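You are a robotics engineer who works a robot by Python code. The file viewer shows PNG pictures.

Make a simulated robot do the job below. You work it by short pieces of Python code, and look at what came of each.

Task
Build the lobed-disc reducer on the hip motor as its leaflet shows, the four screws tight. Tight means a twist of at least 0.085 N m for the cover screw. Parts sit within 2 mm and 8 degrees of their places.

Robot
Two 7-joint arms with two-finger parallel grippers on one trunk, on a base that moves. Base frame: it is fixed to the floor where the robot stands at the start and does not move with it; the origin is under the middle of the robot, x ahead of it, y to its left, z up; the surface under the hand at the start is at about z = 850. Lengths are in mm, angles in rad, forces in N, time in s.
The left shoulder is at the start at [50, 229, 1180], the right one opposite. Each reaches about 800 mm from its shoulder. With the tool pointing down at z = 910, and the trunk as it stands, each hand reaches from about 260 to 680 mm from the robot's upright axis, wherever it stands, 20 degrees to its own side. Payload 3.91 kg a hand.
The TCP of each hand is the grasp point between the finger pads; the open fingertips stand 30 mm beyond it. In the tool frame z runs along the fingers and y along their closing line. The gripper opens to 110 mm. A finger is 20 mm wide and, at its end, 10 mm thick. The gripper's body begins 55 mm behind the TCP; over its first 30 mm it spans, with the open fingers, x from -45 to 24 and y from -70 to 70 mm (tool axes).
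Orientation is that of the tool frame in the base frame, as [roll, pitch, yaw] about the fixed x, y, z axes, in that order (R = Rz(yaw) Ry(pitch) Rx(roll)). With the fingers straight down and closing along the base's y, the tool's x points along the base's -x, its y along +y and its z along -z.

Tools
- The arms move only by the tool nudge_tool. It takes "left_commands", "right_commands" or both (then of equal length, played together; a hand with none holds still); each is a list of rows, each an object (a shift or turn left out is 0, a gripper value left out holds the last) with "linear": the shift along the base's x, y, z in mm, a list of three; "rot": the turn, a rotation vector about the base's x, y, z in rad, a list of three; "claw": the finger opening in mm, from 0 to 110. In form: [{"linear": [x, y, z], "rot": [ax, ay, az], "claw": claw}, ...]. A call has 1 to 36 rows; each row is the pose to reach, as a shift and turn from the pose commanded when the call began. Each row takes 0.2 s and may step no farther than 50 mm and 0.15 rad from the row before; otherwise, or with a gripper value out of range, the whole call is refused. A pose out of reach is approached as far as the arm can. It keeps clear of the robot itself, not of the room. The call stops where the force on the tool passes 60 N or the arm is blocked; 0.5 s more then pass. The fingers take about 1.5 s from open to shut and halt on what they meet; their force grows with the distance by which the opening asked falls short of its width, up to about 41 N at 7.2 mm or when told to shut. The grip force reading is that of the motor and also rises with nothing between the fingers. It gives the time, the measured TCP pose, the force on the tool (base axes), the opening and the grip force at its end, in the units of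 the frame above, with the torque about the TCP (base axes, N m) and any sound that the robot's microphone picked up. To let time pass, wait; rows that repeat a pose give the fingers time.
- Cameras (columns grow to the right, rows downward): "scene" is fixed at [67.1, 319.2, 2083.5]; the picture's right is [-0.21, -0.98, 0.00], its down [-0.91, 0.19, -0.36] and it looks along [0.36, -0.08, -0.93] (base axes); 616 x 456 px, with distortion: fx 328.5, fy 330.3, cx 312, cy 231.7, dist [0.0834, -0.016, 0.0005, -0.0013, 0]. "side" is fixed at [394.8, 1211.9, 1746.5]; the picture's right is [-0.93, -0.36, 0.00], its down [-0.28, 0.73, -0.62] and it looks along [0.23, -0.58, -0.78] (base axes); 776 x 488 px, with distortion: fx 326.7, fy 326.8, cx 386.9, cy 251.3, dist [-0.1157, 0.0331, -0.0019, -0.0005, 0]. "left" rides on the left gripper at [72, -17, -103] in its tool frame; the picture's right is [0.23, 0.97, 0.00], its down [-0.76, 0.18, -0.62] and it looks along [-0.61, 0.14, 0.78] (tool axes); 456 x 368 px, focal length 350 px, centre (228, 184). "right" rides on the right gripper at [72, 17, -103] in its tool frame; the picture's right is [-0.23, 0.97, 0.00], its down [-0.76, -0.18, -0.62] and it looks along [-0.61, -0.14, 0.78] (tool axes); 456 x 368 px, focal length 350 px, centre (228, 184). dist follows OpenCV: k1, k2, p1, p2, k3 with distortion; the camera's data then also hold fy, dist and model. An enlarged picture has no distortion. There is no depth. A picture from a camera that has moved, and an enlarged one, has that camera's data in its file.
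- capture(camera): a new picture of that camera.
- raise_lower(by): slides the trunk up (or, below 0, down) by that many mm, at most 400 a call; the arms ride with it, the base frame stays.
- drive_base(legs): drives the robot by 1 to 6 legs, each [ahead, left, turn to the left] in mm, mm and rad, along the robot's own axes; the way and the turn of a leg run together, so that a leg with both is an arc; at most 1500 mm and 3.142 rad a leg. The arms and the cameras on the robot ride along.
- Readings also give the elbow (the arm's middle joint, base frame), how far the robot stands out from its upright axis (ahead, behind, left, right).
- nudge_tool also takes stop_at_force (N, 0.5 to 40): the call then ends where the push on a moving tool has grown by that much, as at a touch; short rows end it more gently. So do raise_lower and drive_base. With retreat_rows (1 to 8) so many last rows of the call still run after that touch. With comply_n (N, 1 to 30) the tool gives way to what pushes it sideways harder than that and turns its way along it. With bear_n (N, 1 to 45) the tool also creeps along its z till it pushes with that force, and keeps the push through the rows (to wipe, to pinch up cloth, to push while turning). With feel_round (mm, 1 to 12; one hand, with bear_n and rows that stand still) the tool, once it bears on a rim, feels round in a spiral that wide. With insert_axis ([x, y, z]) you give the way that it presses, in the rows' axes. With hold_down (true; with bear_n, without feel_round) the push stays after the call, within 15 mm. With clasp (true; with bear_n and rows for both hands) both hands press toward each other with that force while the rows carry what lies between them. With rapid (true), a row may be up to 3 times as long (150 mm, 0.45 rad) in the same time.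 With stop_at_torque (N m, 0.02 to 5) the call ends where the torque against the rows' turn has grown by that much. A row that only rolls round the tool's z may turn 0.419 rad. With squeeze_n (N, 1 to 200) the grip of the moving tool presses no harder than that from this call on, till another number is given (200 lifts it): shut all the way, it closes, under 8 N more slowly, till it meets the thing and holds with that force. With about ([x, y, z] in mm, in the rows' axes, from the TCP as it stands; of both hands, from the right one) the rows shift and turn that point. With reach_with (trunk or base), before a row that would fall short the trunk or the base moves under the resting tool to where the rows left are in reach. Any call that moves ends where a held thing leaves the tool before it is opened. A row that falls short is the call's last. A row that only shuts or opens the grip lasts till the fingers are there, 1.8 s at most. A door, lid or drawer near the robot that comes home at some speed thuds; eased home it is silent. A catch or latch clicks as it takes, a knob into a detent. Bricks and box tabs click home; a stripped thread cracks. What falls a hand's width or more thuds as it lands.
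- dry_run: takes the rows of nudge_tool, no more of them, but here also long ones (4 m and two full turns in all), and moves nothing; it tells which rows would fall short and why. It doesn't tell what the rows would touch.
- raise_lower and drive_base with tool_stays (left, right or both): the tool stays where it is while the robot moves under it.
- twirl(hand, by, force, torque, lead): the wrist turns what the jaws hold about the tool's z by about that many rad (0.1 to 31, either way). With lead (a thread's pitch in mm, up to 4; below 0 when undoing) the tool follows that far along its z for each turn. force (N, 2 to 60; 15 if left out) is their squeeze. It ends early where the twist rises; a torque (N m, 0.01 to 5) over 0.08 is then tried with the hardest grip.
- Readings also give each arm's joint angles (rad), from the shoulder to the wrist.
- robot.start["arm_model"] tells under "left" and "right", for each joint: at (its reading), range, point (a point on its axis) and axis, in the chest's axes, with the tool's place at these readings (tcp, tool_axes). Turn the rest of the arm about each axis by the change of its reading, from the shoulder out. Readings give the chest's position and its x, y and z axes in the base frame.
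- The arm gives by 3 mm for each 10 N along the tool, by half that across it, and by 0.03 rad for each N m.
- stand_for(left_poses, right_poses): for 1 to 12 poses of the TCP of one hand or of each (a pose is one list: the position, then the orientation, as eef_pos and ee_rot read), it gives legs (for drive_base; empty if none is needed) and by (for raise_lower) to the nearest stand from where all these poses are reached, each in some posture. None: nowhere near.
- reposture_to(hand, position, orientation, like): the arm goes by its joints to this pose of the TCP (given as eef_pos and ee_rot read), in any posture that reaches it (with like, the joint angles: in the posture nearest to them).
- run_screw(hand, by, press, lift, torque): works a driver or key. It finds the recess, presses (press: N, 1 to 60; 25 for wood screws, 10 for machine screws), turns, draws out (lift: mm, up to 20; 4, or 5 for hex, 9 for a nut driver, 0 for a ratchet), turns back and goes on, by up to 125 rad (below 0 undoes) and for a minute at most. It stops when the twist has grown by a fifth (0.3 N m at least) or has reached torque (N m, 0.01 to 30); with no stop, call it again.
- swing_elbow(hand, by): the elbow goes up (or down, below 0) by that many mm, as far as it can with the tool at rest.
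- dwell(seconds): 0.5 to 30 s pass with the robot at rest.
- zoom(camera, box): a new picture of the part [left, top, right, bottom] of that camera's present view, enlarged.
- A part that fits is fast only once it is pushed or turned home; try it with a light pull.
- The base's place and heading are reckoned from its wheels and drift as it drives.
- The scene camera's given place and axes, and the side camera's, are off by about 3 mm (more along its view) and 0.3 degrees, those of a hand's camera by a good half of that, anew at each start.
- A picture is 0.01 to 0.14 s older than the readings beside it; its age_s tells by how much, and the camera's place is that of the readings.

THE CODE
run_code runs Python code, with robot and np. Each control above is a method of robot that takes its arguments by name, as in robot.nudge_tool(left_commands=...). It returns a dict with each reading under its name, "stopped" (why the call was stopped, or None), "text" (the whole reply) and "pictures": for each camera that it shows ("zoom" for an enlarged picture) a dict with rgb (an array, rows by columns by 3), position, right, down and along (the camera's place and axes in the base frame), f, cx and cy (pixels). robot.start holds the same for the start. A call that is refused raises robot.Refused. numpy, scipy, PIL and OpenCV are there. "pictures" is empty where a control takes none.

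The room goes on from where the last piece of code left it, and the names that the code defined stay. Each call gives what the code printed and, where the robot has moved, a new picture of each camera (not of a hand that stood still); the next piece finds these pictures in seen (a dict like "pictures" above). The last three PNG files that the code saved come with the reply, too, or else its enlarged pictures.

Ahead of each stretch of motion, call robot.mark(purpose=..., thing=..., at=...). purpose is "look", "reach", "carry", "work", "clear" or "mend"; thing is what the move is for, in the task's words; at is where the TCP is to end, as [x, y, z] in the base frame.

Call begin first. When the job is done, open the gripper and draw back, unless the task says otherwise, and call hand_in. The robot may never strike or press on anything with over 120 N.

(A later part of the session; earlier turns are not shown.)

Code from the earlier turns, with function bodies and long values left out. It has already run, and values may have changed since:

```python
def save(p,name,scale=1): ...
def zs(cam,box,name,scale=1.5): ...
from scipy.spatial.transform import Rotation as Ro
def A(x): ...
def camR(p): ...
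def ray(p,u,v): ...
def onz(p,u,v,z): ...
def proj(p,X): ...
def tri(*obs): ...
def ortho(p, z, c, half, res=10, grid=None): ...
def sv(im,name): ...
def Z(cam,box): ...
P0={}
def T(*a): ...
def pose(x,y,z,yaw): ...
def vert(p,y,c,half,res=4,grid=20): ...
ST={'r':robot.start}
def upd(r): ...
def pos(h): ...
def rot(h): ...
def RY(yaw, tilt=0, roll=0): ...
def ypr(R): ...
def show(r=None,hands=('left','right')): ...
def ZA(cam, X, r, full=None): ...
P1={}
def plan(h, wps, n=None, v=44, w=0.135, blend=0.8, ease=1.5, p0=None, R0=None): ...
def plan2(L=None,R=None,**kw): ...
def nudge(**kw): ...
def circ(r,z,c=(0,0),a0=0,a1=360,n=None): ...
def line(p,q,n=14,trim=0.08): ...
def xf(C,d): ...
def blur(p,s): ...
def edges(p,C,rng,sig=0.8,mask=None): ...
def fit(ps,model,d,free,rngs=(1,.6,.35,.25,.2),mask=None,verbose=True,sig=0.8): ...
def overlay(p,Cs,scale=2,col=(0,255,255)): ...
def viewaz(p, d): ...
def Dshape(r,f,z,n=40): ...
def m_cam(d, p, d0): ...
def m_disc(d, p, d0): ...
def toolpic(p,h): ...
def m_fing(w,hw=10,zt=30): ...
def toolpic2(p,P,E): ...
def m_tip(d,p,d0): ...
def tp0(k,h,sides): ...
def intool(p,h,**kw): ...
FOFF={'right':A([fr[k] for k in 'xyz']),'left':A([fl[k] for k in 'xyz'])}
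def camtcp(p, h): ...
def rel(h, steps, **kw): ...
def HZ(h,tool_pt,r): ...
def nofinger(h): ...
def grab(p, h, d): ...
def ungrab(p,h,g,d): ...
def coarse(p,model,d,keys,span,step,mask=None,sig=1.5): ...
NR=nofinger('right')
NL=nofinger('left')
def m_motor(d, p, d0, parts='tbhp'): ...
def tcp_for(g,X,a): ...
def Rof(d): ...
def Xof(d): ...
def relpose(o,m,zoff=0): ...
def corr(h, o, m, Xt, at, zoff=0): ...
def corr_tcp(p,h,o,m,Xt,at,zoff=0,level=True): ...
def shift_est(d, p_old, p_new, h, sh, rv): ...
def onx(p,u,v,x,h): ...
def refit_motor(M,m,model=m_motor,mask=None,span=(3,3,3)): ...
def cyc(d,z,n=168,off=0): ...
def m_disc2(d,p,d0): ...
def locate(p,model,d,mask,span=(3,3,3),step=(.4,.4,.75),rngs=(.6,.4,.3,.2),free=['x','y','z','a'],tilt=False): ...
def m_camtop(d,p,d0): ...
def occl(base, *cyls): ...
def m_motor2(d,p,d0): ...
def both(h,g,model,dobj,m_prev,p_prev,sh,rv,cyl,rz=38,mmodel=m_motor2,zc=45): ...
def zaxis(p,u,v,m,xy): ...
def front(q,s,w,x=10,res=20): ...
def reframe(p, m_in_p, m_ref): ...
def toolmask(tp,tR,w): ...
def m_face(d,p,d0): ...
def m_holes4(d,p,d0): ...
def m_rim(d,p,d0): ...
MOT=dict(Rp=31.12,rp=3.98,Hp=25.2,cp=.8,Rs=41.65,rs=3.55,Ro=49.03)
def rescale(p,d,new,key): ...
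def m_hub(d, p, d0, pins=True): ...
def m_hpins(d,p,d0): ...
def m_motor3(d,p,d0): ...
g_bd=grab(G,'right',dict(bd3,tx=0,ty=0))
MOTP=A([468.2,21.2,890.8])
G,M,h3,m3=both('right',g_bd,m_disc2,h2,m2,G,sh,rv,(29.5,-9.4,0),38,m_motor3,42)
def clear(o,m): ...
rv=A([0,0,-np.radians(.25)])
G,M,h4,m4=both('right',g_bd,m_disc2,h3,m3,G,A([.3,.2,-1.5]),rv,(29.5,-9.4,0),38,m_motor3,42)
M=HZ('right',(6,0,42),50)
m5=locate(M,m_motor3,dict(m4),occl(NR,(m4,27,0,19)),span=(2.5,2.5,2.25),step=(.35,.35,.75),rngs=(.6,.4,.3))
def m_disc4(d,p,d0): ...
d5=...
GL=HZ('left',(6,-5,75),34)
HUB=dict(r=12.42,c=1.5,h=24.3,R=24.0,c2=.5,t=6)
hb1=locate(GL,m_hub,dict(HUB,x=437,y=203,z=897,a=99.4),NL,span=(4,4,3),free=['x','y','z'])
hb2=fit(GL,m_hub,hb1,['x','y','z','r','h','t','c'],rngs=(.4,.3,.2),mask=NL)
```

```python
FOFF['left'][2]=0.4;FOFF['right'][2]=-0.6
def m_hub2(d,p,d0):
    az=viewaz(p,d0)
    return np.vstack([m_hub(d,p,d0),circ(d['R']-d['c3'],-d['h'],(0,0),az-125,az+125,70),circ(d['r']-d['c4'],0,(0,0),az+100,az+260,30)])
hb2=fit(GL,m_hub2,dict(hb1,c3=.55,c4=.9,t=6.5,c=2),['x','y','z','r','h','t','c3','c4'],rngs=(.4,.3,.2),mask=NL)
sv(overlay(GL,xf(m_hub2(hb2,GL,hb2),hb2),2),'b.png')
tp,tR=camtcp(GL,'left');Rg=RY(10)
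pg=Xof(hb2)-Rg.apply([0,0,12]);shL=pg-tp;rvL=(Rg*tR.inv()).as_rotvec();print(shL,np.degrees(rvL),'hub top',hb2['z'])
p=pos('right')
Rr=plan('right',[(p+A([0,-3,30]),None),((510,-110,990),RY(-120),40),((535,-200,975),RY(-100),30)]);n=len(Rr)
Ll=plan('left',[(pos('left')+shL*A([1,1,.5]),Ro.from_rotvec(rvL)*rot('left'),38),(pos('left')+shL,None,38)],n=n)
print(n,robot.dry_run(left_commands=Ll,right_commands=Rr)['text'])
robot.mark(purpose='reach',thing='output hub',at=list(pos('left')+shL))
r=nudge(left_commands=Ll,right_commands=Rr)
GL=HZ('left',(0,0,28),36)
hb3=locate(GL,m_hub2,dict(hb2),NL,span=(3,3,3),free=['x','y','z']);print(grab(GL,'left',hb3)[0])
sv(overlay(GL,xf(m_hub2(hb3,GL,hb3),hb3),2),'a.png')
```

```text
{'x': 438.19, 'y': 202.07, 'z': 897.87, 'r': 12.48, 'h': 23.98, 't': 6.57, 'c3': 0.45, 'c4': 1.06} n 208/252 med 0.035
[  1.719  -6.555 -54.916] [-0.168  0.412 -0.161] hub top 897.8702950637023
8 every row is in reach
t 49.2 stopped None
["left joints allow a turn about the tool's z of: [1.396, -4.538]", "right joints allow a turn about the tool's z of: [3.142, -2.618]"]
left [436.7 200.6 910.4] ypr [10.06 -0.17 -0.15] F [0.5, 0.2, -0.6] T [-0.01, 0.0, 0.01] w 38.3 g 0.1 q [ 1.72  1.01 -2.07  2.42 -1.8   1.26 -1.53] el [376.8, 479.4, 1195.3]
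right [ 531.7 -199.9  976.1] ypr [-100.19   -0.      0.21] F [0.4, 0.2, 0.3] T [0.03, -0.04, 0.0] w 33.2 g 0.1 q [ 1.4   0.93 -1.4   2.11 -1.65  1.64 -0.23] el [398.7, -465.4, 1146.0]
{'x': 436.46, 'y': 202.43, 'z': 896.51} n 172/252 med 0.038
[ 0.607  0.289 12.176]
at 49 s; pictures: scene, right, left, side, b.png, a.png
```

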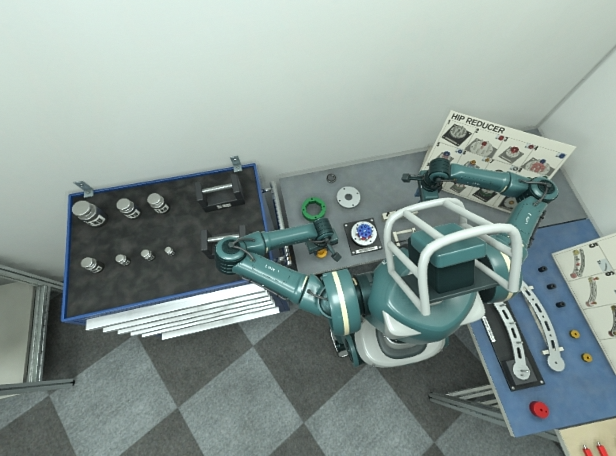

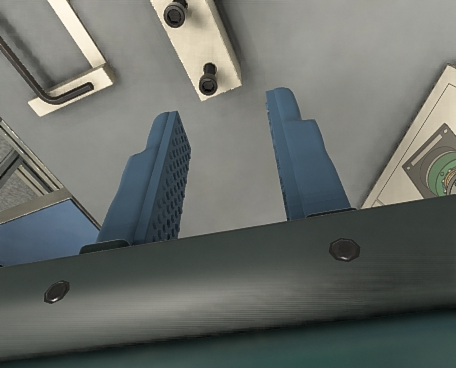

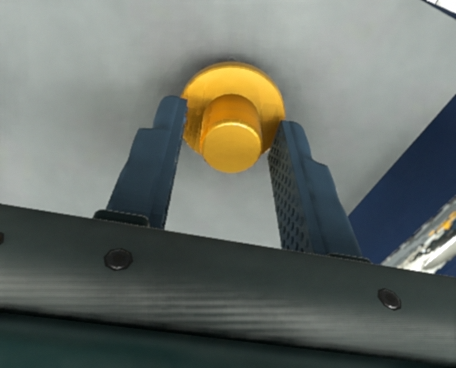

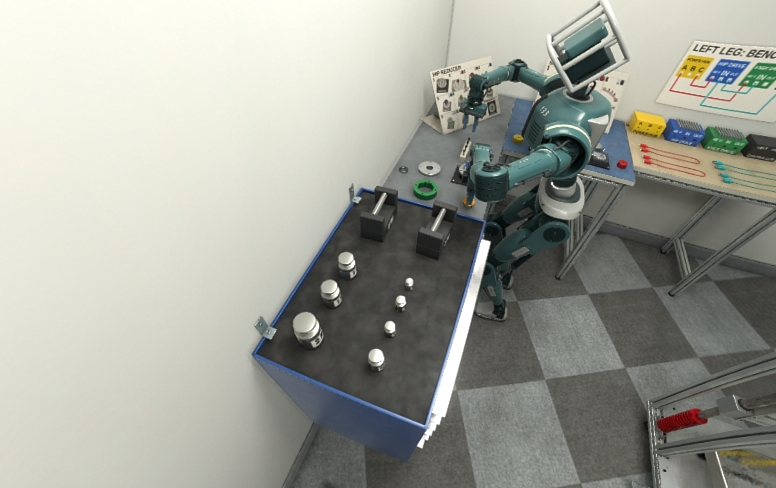

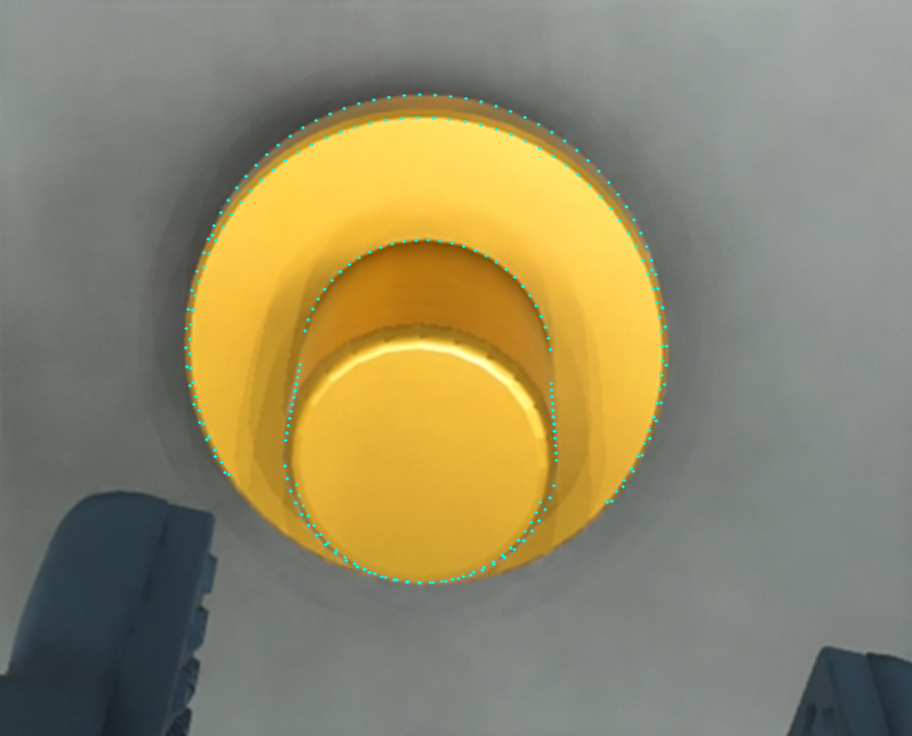

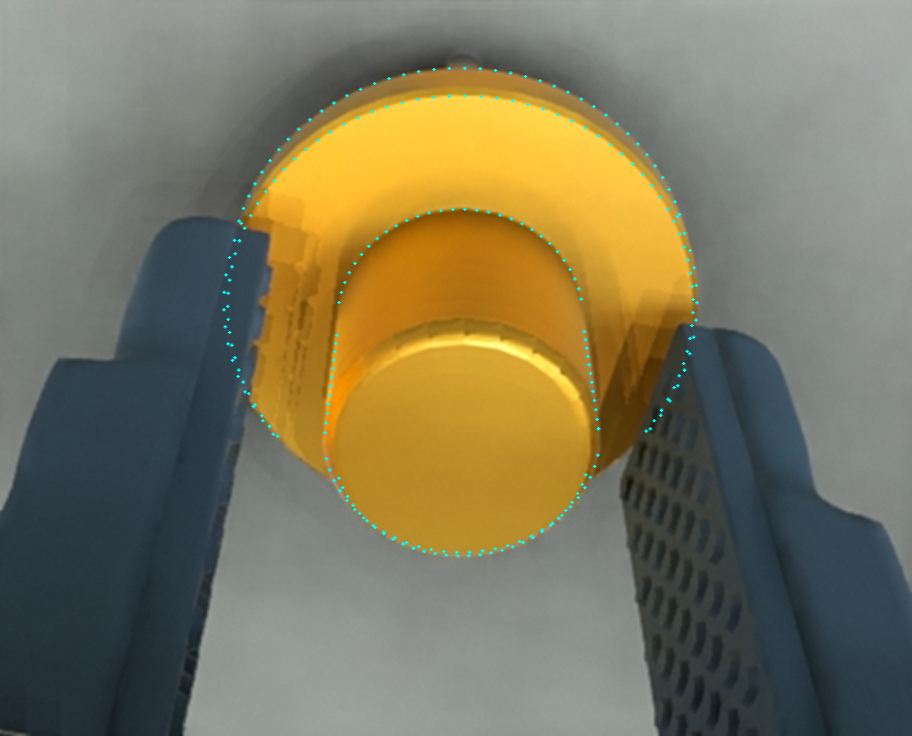

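```python
robot.mark(purpose='reach',thing='output hub',at=list(pos('left')))
r=rel('left',[((0,0,0),None,0)],squeeze_n=25)
GL=HZ('left',(0,0,28),36)
hb4=locate(GL,m_hub2,dict(hb3),NL,span=(2,2,2.25),free=['x','y','z'])
def pinang(p,d,z=-47.3):
    X=xf(A([[17.5*np.cos(2*2*np.pi/7),17.5*np.sin(2*2*np.pi/7),z,1,0,0]]),d)[0,:3];return X
Zp=ZA('left',pinang(GL,hb4),8)
tipc=lambda d:xf(np.vstack([circ(2.28,-46,(17.5*np.cos(4*np.pi/7),17.5*np.sin(4*np.pi/7)),n=40),circ(24,-30.1,n=600)]),d)
q=dict(Zp,rgb=(255*(Zp['rgb']/255.)**.6).astype(np.uint8));sv(overlay(q,tipc(hb4),2),'b.png')
g_hb=grab(GL,'left',hb4);print(g_hb[0])
aH=180-720/7
pT,RT=tcp_for(g_hb,MOTP+A([0,0,24.5+48]),aH);print(pT,ypr(RT))
p=pos('left')
c=plan2(L=[(p+A([0,-4,50]),None),((450,125,998),RY(0)),(pT+A([-2,12,22]),RT),(pT,RT)]);print(len(c['left_commands']),robot.dry_run(**c)['text'])
print([np.round(p+A(x['linear'])) for x in c['left_commands']])
```

```text
t 50.3 stopped None
["left joints allow a turn about the tool's z of: [1.396, -4.538]"]
left [436.6 200.5 910.4] ypr [10.06 -0.17 -0.15] F [-0.4, -0.5, -0.2] T [0.01, 0.0, 0.02] w 23.5 g 23.9 q [ 1.72  1.01 -2.07  2.42 -1.8   1.26 -1.53] el [376.8, 479.4, 1195.3]
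{'x': 436.59, 'y': 202.2, 'z': 896.39} n 135/252 med 0.033
[ 0.433  0.048 12.306]
[468.647  21.074 975.605] [-11.999  -0.141  -0.081]
8 every row is in reach
[array([437., 199., 923.]), array([438., 192., 955.]), array([443., 164., 977.]), array([449., 130., 993.]), array([456.,  94., 998.]), array([462.,  56., 997.]), array([467.,  28., 985.]), array([469.,  21., 976.])]
at 50 s; pictures: scene, right, left, side, b.png
```

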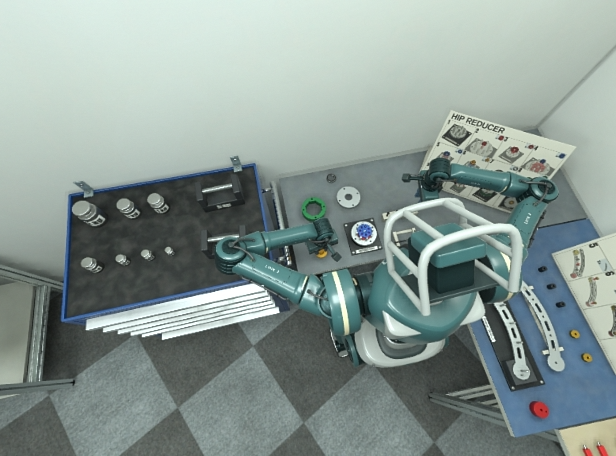

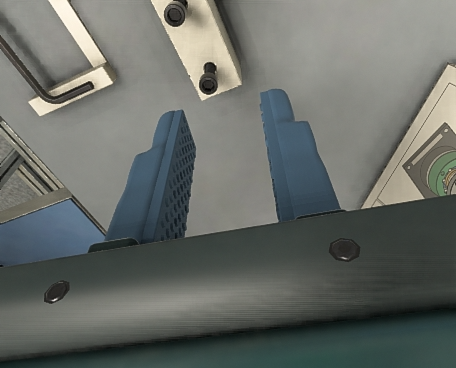

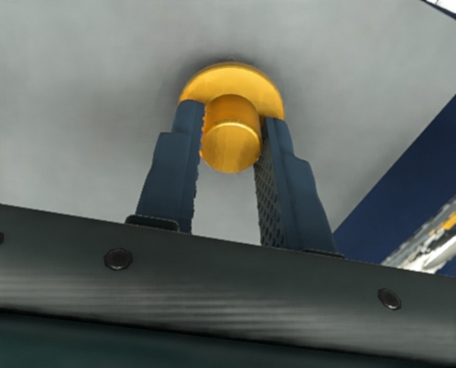

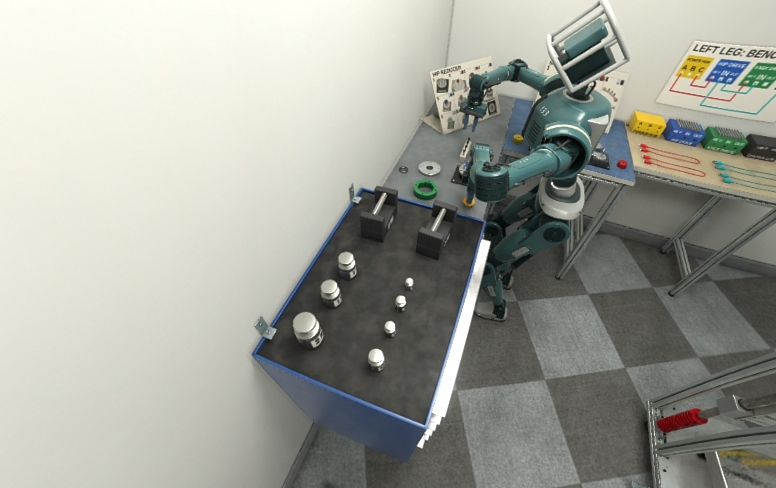

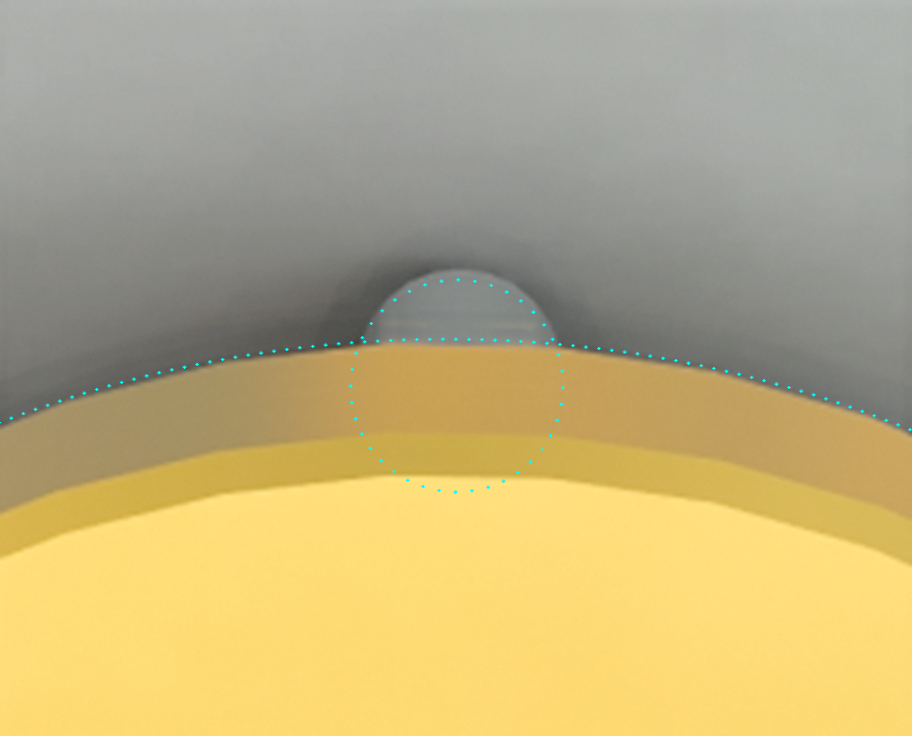

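```python
robot.mark(purpose='carry',thing='output hub',at=list(pT))
r=nudge(**c)
GL=HZ('left',(0,0,28),36);M=HZ('left',(10,0,66),62)
h2=fit(GL,m_hub2,ungrab(GL,'left',g_hb,hb4),['x','y','z'],rngs=(.4,.3,.2),mask=NL);print(grab(GL,'left',h2)[0])
h2=ungrab(GL,'left',g_hb,hb4)
mg=dict(MOT,x=h2['x'],y=h2['y'],z=h2['z']-72.5,a=0,tx=0,ty=0)
def mkh(mg,h): return occl(NL,(mg,29,0,19.5),(h,24.6,-30.5,-24),(h,13,-24,0),(h,20.3,-48,-30))
m2=locate(M,m_motor3,mg,mkh(mg,h2),span=(3,3,3),step=(.5,.5,.75),rngs=(.8,.5,.4,.3))
print(relpose(h2,m2,-48),aH)
Dm=ZA('side',(473,24,915),55)
sv(np.hstack([overlay(GL,xf(m_hub2(h2,GL,h2),h2)),overlay(M,xf(m_motor3(m2,M,m2),m2))]),'a.png');save(Dm,'b.png',1.6)
```

```text
t 52.5 stopped None
["left joints allow a turn about the tool's z of: [1.222, -4.712]"]
left [467.7  22.7 973.1] ypr [-12.24  -0.23  -0.09] F [-0.4, -0.1, -1.0] T [0.0, 0.01, 0.02] w 23.6 g 23.6 q [ 1.8   0.34 -1.83  2.09 -1.46  1.3  -1.64] el [491.6, 312.3, 1239.9]
{'x': 468.12, 'y': 24.12, 'z': 960.15} n 139/252 med 0.035
[ 0.494  0.041 12.13 ]
{'x': 470.23, 'y': 23.29, 'z': 888.84, 'a': -0.02} n 194/430 med 0.041
(array([-2.058,  0.896, 23.138]), array([77.113,  0.079,  0.013])) 77.14285714285714
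at 53 s; pictures: scene, left, side, a.png, b.png
```

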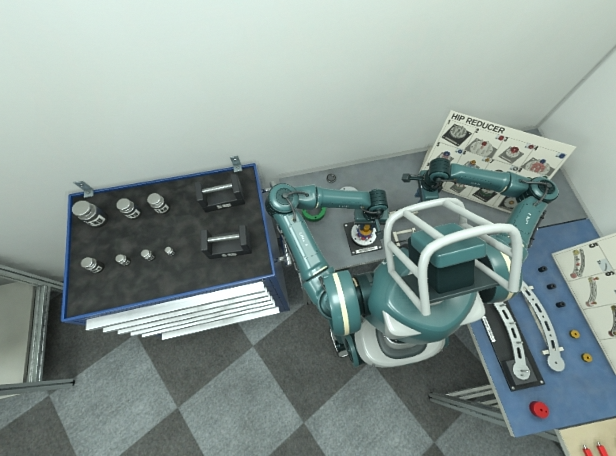

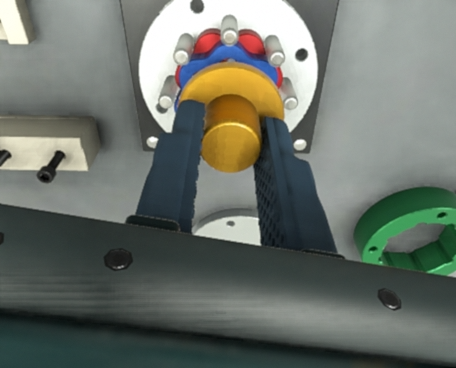

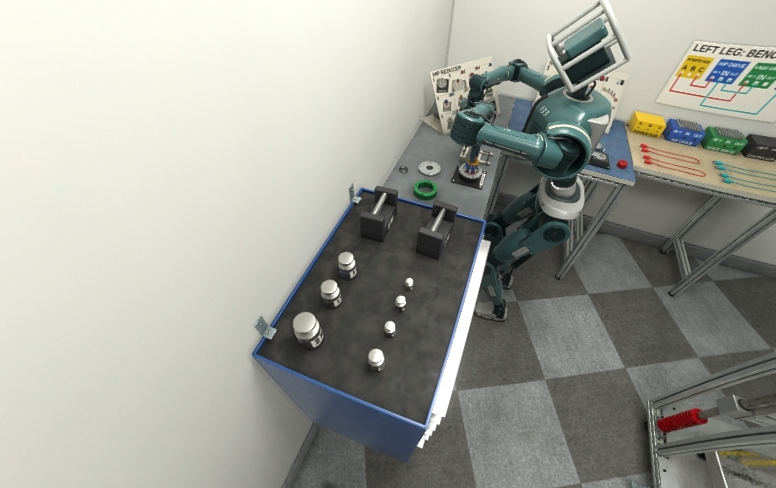

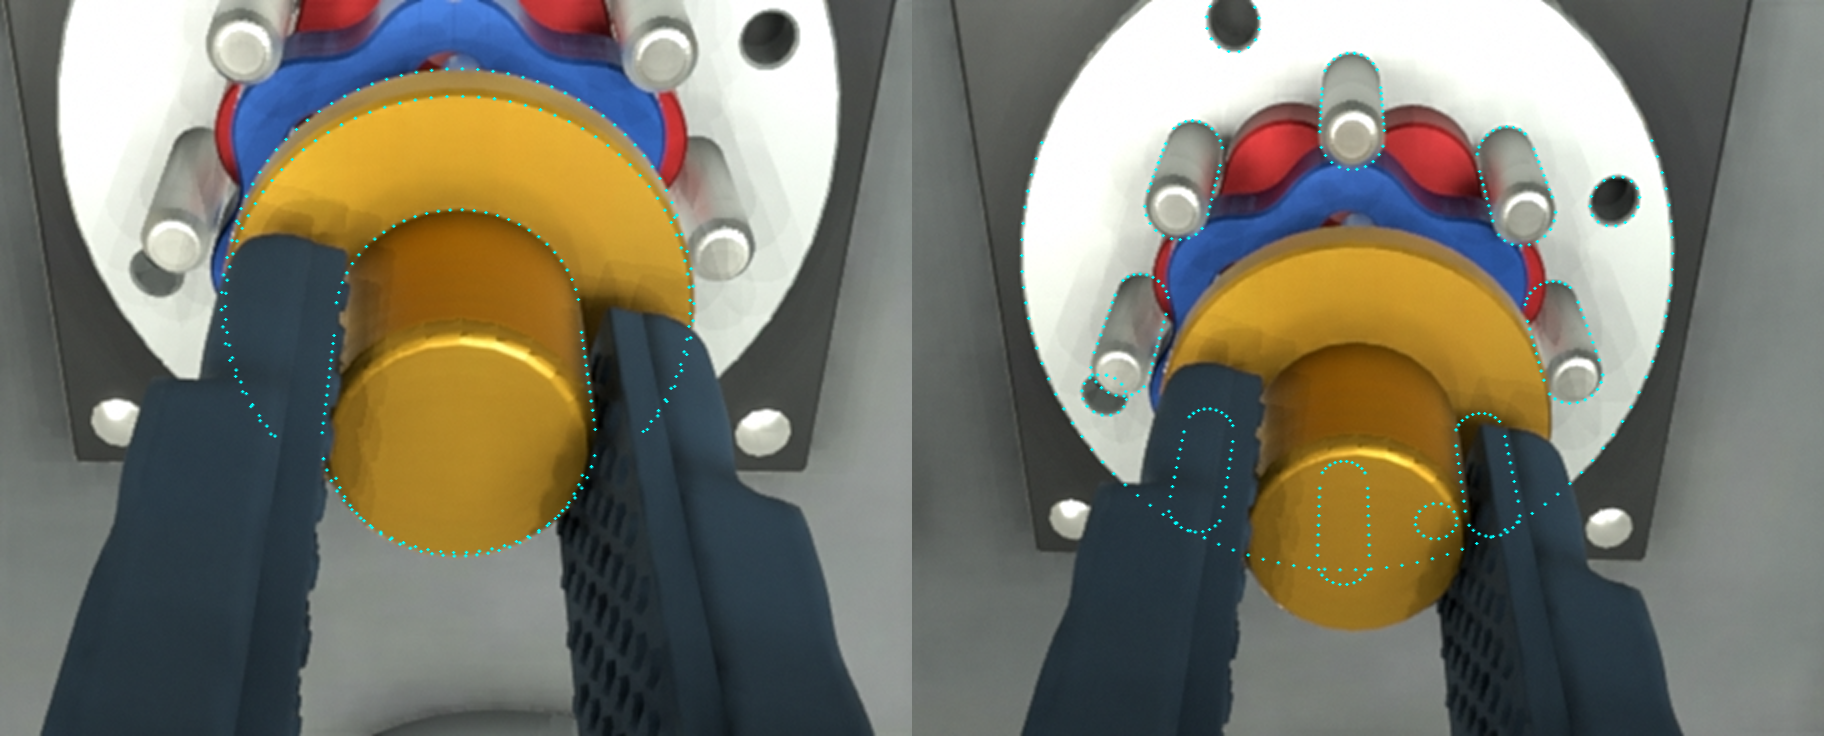

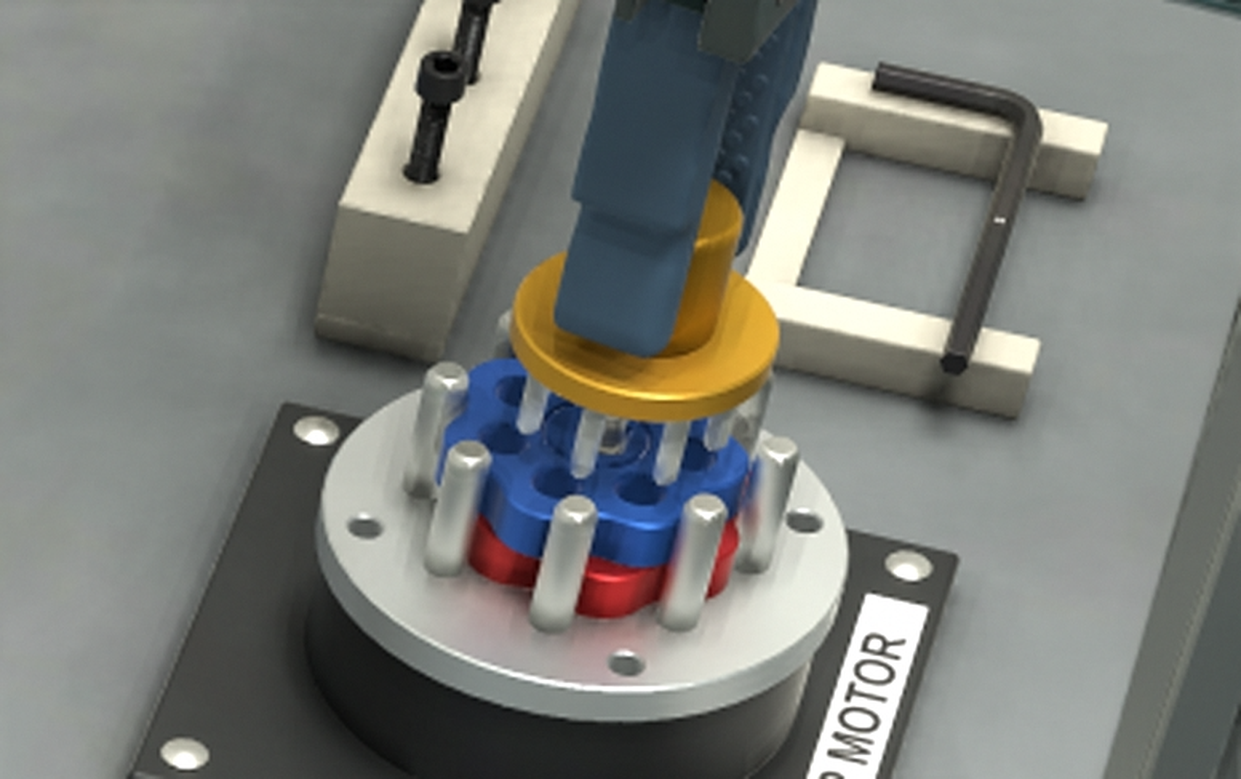

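```python
def sideframe(p,m,mask,x0=(472.0,21.5,882.5)):
    mm=dict(m,x=x0[0],y=x0[1],z=x0[2],a=0,tx=0,ty=0)
    mm=coarse(p,m_face,mm,['x','y'],(2,2),(.3,.3));q=reframe(p,mm,m)
    mm=fit(q,m_face,m,['x','y','a'],rngs=(1,.8,.6),mask=mask,verbose=False);return reframe(q,mm,m)
def TMf(p,h): 
    tp,tR=camtcp(p,h);return toolmask(tp,tR,ST[h+'_gripper_width'])
def sidehub(GL,h,m):
    Dm=ZA('side',(473,24,915),55);TM=TMf(GL,'left')
    q=sideframe(Dm,m,occl(TM,(m,29,0,19.5),(h,24.6,-30.5,-24)))
    dd=fit(q,m_hub2,h,['x','y'],rngs=(1,.8,.6),mask=occl(TM));print('side',relpose(dd,m,-48)[0]);return q,dd
q,dd=sidehub(GL,h2,m2)
sh=A([2.06+.6,-.9,-1.6]);rv=np.zeros(3)
robot.mark(purpose='carry',thing='output hub',at=list(pos('left')+sh))
r=rel('left',[(sh*.7,None),(sh,None)])
Go=GL;GL=HZ('left',(0,0,28),36);M=HZ('left',(10,0,66),62);h3=ungrab(GL,'left',g_hb,hb4)
mg=dict(shift_est(m2,Go,M,'left',sh,rv),tx=0,ty=0)
m3=locate(M,m_motor3,mg,mkh(mg,h3),span=(1.5,1.5,1.5),step=(.5,.5,.75),rngs=(.6,.4,.3));print(relpose(h3,m3,-48))
q,dd=sidehub(GL,h3,m3)
sv(overlay(q,[xf(m_hub2(dd,q,dd),dd),xf(m_face(m3,q,m3),m3)],1.8),'a.png')
```

```text
{'x': 468.17, 'y': 23.3} n 148/252 med 0.155
side [-2.072  0.078 23.138]
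t 53.3 stopped None
["left joints allow a turn about the tool's z of: [1.222, -4.712]"]
left [472.   21.3 973.6] ypr [-12.24  -0.23  -0.09] F [0.6, 0.0, -0.8] T [0.02, -0.01, 0.03] w 23.6 g 23.3 q [ 1.8   0.34 -1.83  2.08 -1.46  1.31 -1.65] el [489.6, 311.9, 1241.1]
{'x': 470.67, 'y': 23.59, 'z': 888.7, 'a': -0.2} n 208/430 med 0.050
(array([ 1.353, -0.42 , 23.05 ]), array([77.229,  0.102, -0.038]))
{'x': 471.95, 'y': 22.43} n 147/252 med 0.153
side [ 1.317 -1.067 23.05 ]
at 53 s; pictures: scene, left, side, a.png
```

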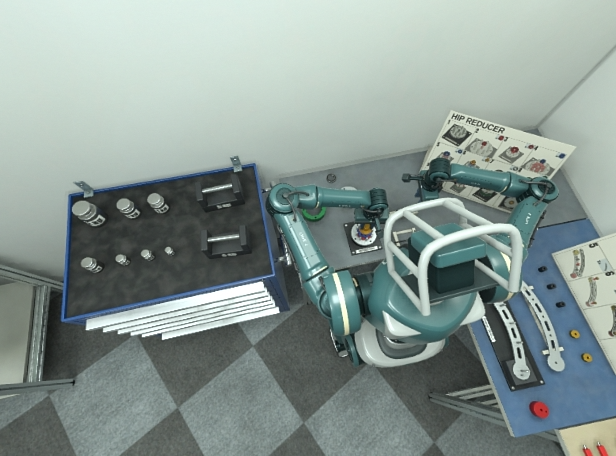

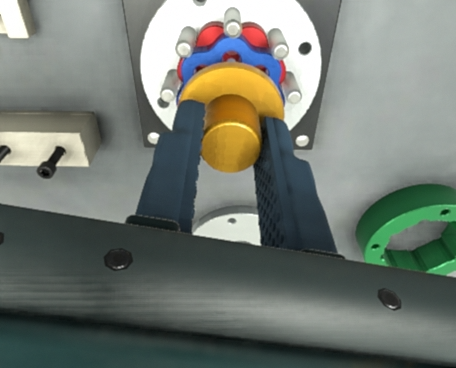

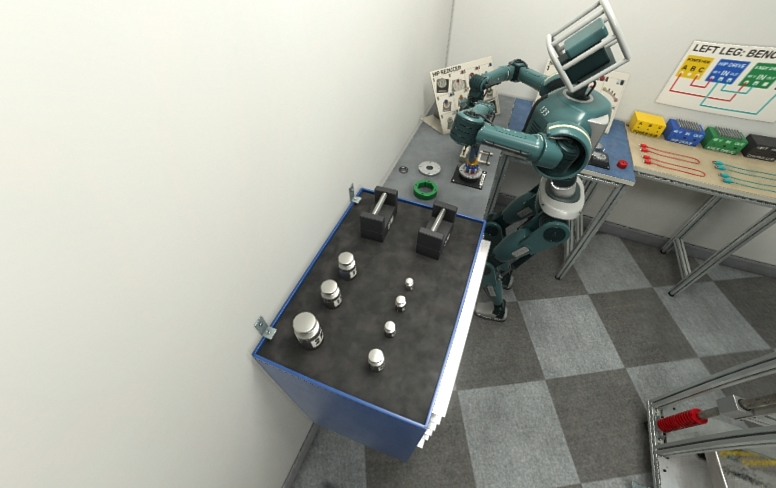

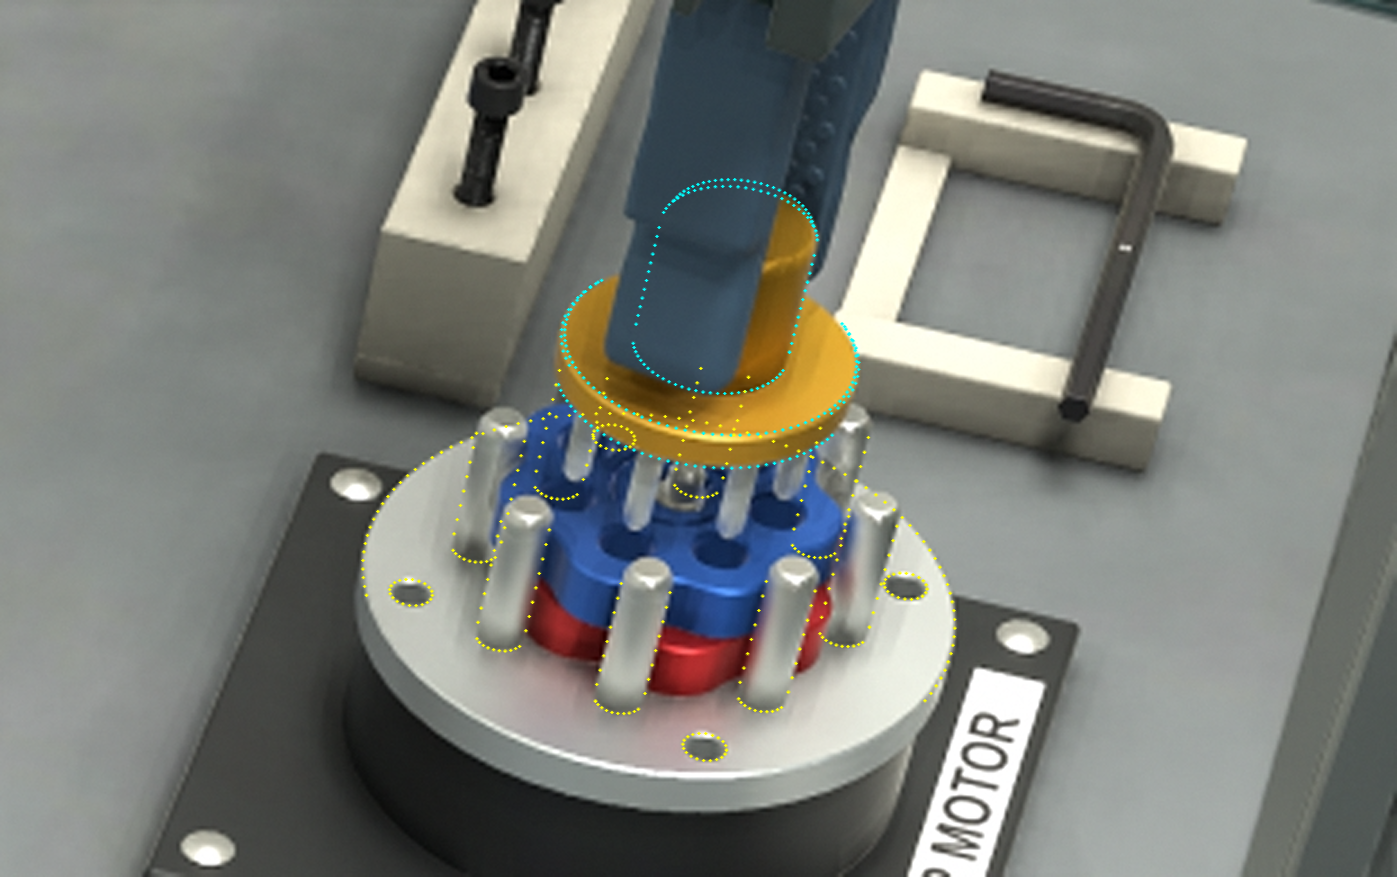

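```python
sh=A([-1.25,.42,-9.5])
robot.mark(purpose='carry',thing='output hub',at=list(pos('left')+sh))
r=rel('left',[((-.6,.3,-2),None),((-1.1,.42,-5),None),((-1.25,.42,-8),None),(sh,None)],stop_at_force=4)
Go=GL;GL=HZ('left',(0,0,28),36);M=HZ('left',(10,0,60),62);h4=ungrab(GL,'left',g_hb,hb4)
mg=dict(shift_est(m3,Go,M,'left',sh,rv),tx=0,ty=0)
m4=locate(M,m_motor3,mg,mkh(mg,h4),span=(1.5,1.5,2.25),step=(.5,.5,.75),rngs=(.6,.4,.3));print(relpose(h4,m4,-48))
q,dd=sidehub(GL,h4,m4)
sv(overlay(q,[xf(m_hub2(dd,q,dd),dd),xf(m_face(m4,q,m4),m4)],1.4),'a.png')
```

```text
t 54.4 stopped None
["left joints allow a turn about the tool's z of: [1.222, -4.712]"]
left [469.7  21.9 964. ] ypr [-12.24  -0.23  -0.09] F [0.9, -0.2, -0.2] T [-0.01, -0.04, 0.01] w 23.6 g 23.6 q [ 1.78  0.33 -1.85  2.08 -1.49  1.29 -1.64] el [490.1, 312.1, 1234.1]
{'x': 470.2, 'y': 22.18, 'z': 888.76, 'a': -0.17} n 203/430 med 0.049
(array([ 0.295, -0.342, 13.391]), array([77.178,  0.137,  0.114]))
{'x': 470.6, 'y': 20.92} n 152/252 med 0.132
side [ 0.313 -1.149 13.391]
at 54 s; pictures: scene, left, side, a.png
```

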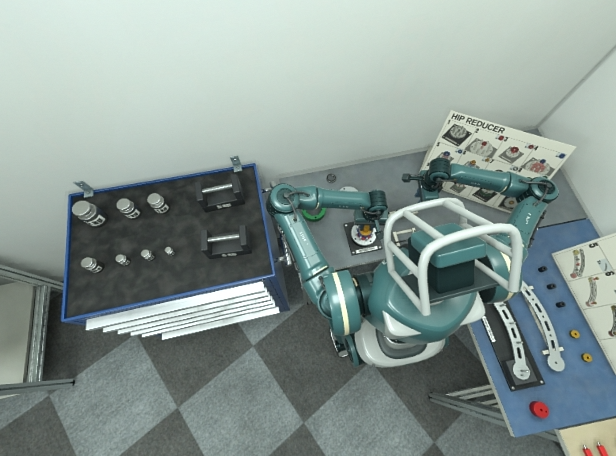

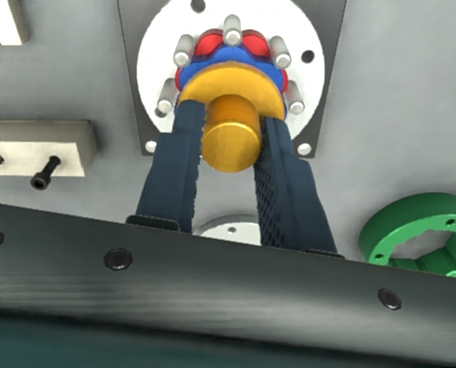

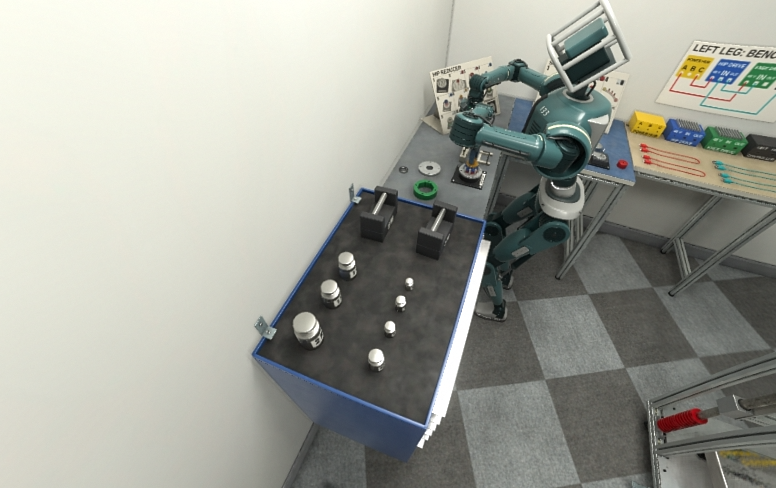

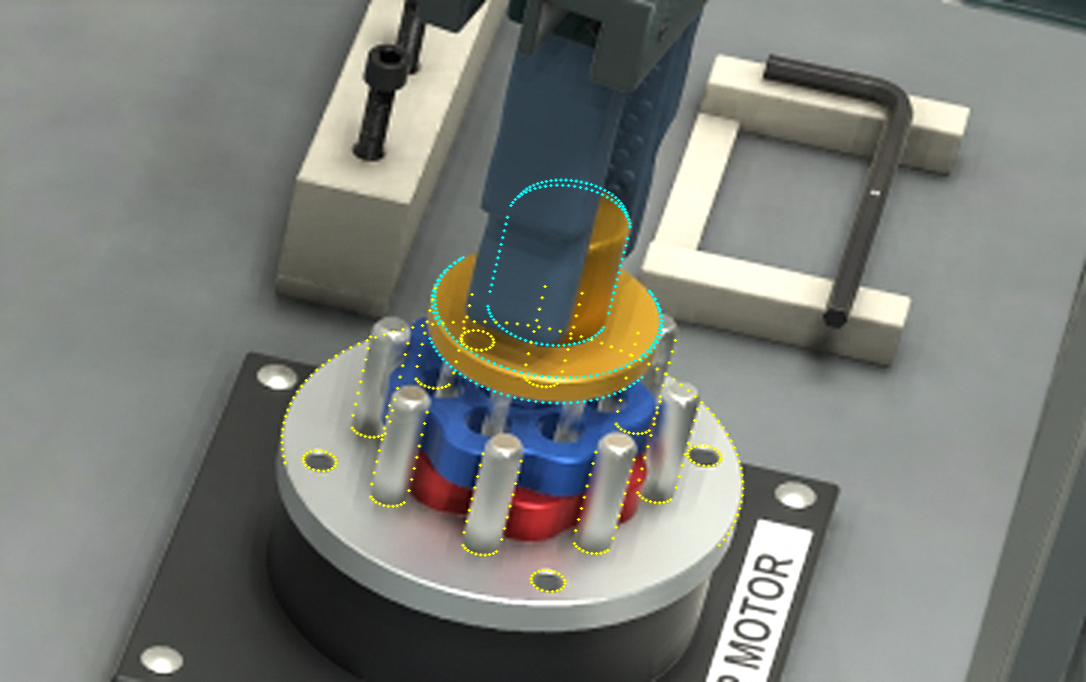

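```python
sh=A([-.3,.45,-11])
robot.mark(purpose='carry',thing='output hub',at=list(pos('left')+sh))
r=rel('left',[((-.3,.45,z),None) for z in(-1.5,-3.5,-5.5,-7.5,-9.5,-11.5,-13,-14.5)],stop_at_force=7)
Go=GL;GL=HZ('left',(0,0,28),36);M=HZ('left',(10,0,55),62)
h5=fit(GL,m_hub2,ungrab(GL,'left',g_hb,hb4),['x','y','z'],rngs=(.6,.4,.3,.2),mask=NL);print(grab(GL,'left',h5)[0])
mg=dict(MOT,x=h5['x'],y=h5['y'],z=h5['z']-48-13.4+(964-pos('left')[2]),a=0,tx=0,ty=0)
m5=locate(M,m_motor3,mg,mkh(mg,h5),span=(1.5,1.5,3),step=(.5,.5,.75),rngs=(.6,.4,.3));print(relpose(h5,m5,-48))
q,dd=sidehub(GL,h5,m5)
sv(overlay(q,[xf(m_hub2(dd,q,dd),dd)],1.6),'a.png')
```

```text
t 56.9 stopped stopped in row 8 (left hand): the force on the tool changed by as much as was asked; the commanded pose now lies on the row's line, as far along as the tool got
["left joints allow a turn about the tool's z of: [1.222, -5.411]", "stopped in row 8 (left hand): the force on the tool changed by as much as was asked; the commanded pose now lies on the row's line, as far along as the tool got"]
left [471.1  22.2 951.5] ypr [-12.24  -0.23  -0.09] F [0.5, 0.4, 0.7] T [-0.05, 0.0, -0.02] w 23.6 g 23.5 q [ 1.76  0.33 -1.87  2.08 -1.52  1.28 -1.64] el [493.7, 308.8, 1228.8]
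{'x': 470.91, 'y': 23.67, 'z': 940.28} n 133/252 med 0.045
[ 0.396  0.054 12.36 ]
{'x': 470.92, 'y': 23.64, 'z': 890.5, 'a': -0.1} n 205/430 med 0.046
(array([0.018, 0.035, 1.774]), array([77.186,  0.01 , -0.031]))
{'x': 470.96, 'y': 22.75} n 125/252 med 0.180
side [ 0.071 -0.887  1.774]
at 57 s; pictures: scene, left, side, a.png
```

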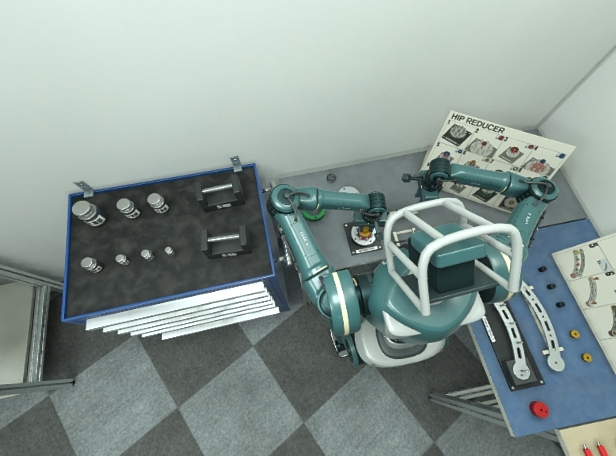

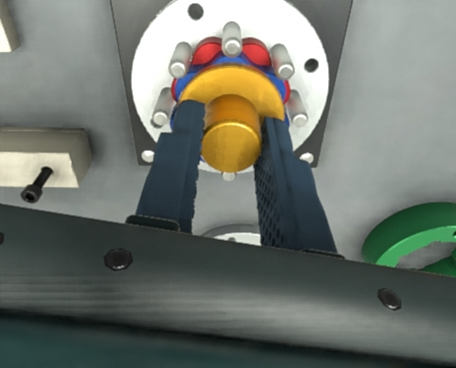

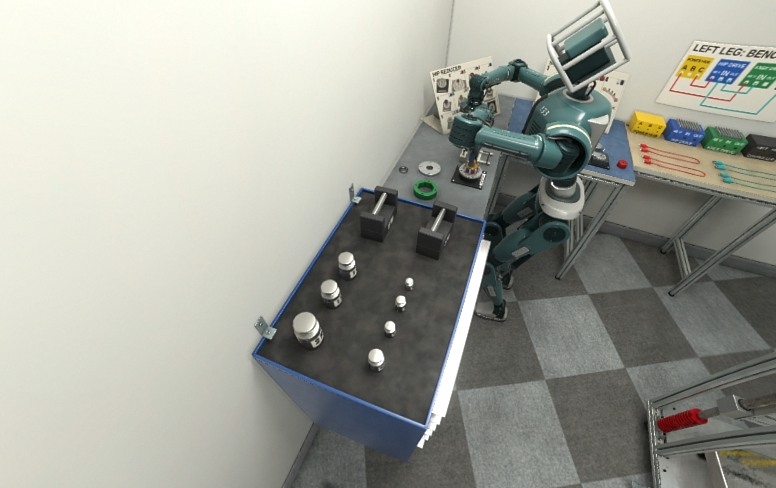

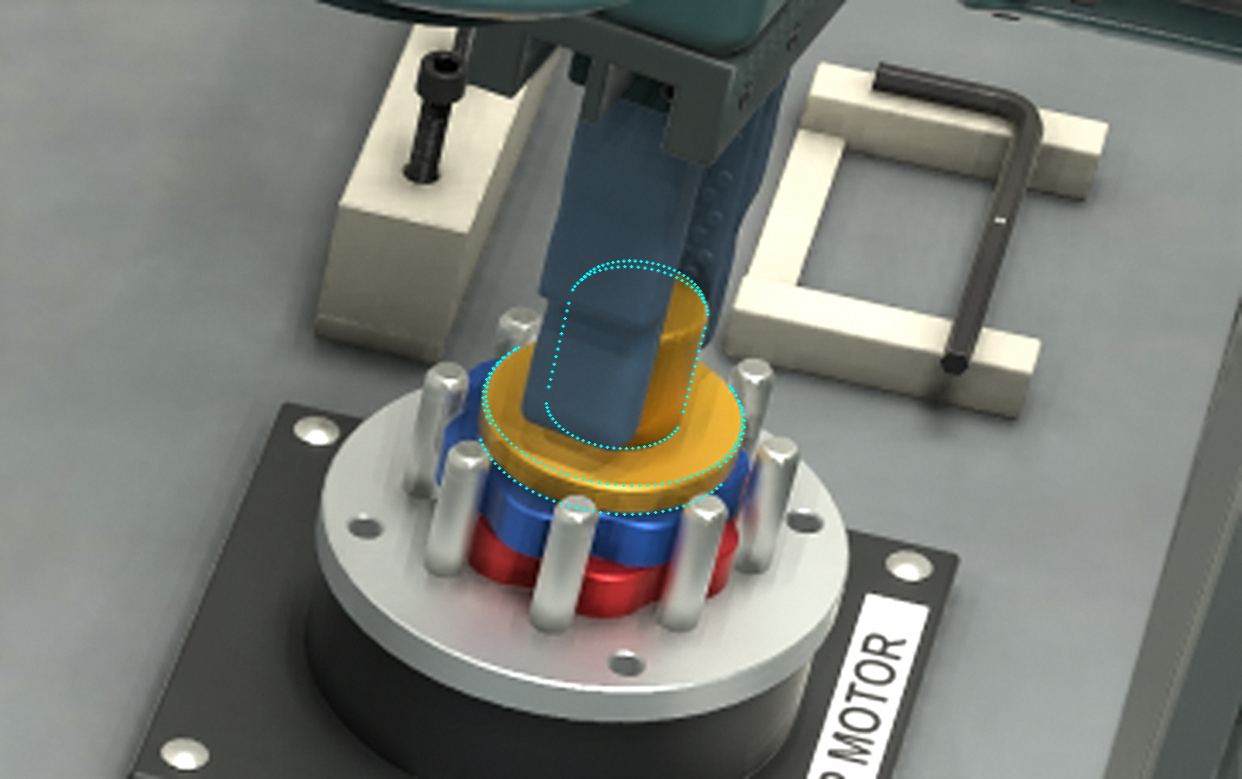

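```python
robot.mark(purpose='clear',thing='output hub',at=list(pos('left')+A([0,0,35])))
r=rel('left',[((0,0,0),None,32)])
p=pos('left');pBe=A([751.5,82.7,859+23+26])
c=plan2(L=[(p+A([0,0,36]),None,32),((600,55,985),RY(-8),56),(pBe+A([-15,-3,28]),RY(-5),56),(pBe,RY(-5),56)]);print(len(c['left_commands']),robot.dry_run(**c)['text'])
robot.mark(purpose='reach',thing='bearing',at=list(pBe))
r=nudge(**c)
GL=HZ('left',(0,0,50),30)
def m_bear(d,p,d0):
    az=viewaz(p,d0)
    return np.vstack([circ(d['s1'],d['zs'],n=70),circ(d['s2'],d['zs'],n=60),circ(d['R'],-d['c'],(0,0),az+95,az+265,40),circ(d['R'],-d['H']+d['c'],(0,0),az-70,az+70,30),circ(d['r'],-d['c'],(0,0),az-70,az+70,24),circ(d['r'],-d['H']+d['c'],(0,0),az+135,az+225,16)])
be=dict(x=752,y=84,z=857.5,a=0,s1=18.85,s2=15.1,zs=0,R=21,r=12.6,c=.6,H=9)
be=coarse(GL,m_bear,be,['x','y'],(5,5),(.3,.3),NL);be=fit(GL,m_bear,be,['x','y','s1','s2','R','r','H'],rngs=(.7,.5,.3,.2),mask=NL)
ims=[overlay(GL,xf(m_bear(be,GL,be),be))]
for q,x0 in((P0['Sring'],(759,88)),(P0['Dring'],(754,89)),(P1['Lbear'],(755,85.4))):
    b=coarse(q,m_bear,dict(be,x=x0[0],y=x0[1],z=857),['x','y'],(5,5),(.4,.4));b=fit(q,m_bear,b,['x','y','s1','s2','R','r','H'],rngs=(.8,.6,.5))
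sv(ims[0],'a.png');print(camtcp(GL,'left')[0])
```

```text
t 57.5 stopped None
["left joints allow a turn about the tool's z of: [1.222, -5.411]"]
left [471.   22.2 951.4] ypr [-12.24  -0.23  -0.09] F [0.3, 0.2, 0.3] T [-0.02, -0.03, -0.02] w 31.9 g 0.0 q [ 1.76  0.33 -1.87  2.08 -1.52  1.28 -1.64] el [493.7, 308.8, 1228.8]
10 every row is in reach
t 59.9 stopped None
["left joints allow a turn about the tool's z of: [0.349, -5.585]"]
left [751.3  81.9 908.9] ypr [-4.96 -0.    0.21] F [-0.5, 0.6, 0.2] T [0.02, 0.01, -0.02] w 55.6 g 0.1 q [ 1.54  0.13 -1.83  0.81 -1.41  1.36 -2.56] el [508.5, 248.4, 1160.2]
{'x': 753.21, 'y': 83.74, 's1': 18.81, 's2': 15.15, 'R': 21.04, 'r': 12.84, 'H': 9.37} n 223/240 med 0.027
{'x': 759.42, 'y': 87.46, 's1': 18.82, 's2': 15.05, 'R': 20.96, 'r': 12.91, 'H': 9.51} n 236/240 med 0.035
{'x': 753.27, 'y': 89.79, 's1': 18.67, 's2': 14.92, 'R': 20.93, 'r': 12.66, 'H': 9.22} n 203/240 med 0.040
{'x': 755.43, 'y': 85.5, 's1': 18.86, 's2': 15.14, 'R': 20.91, 'r': 13.08, 'H': 9.91} n 239/240 med 0.019
[750.794  82.104 907.908]
at 60 s; pictures: scene, left, side, a.png
```

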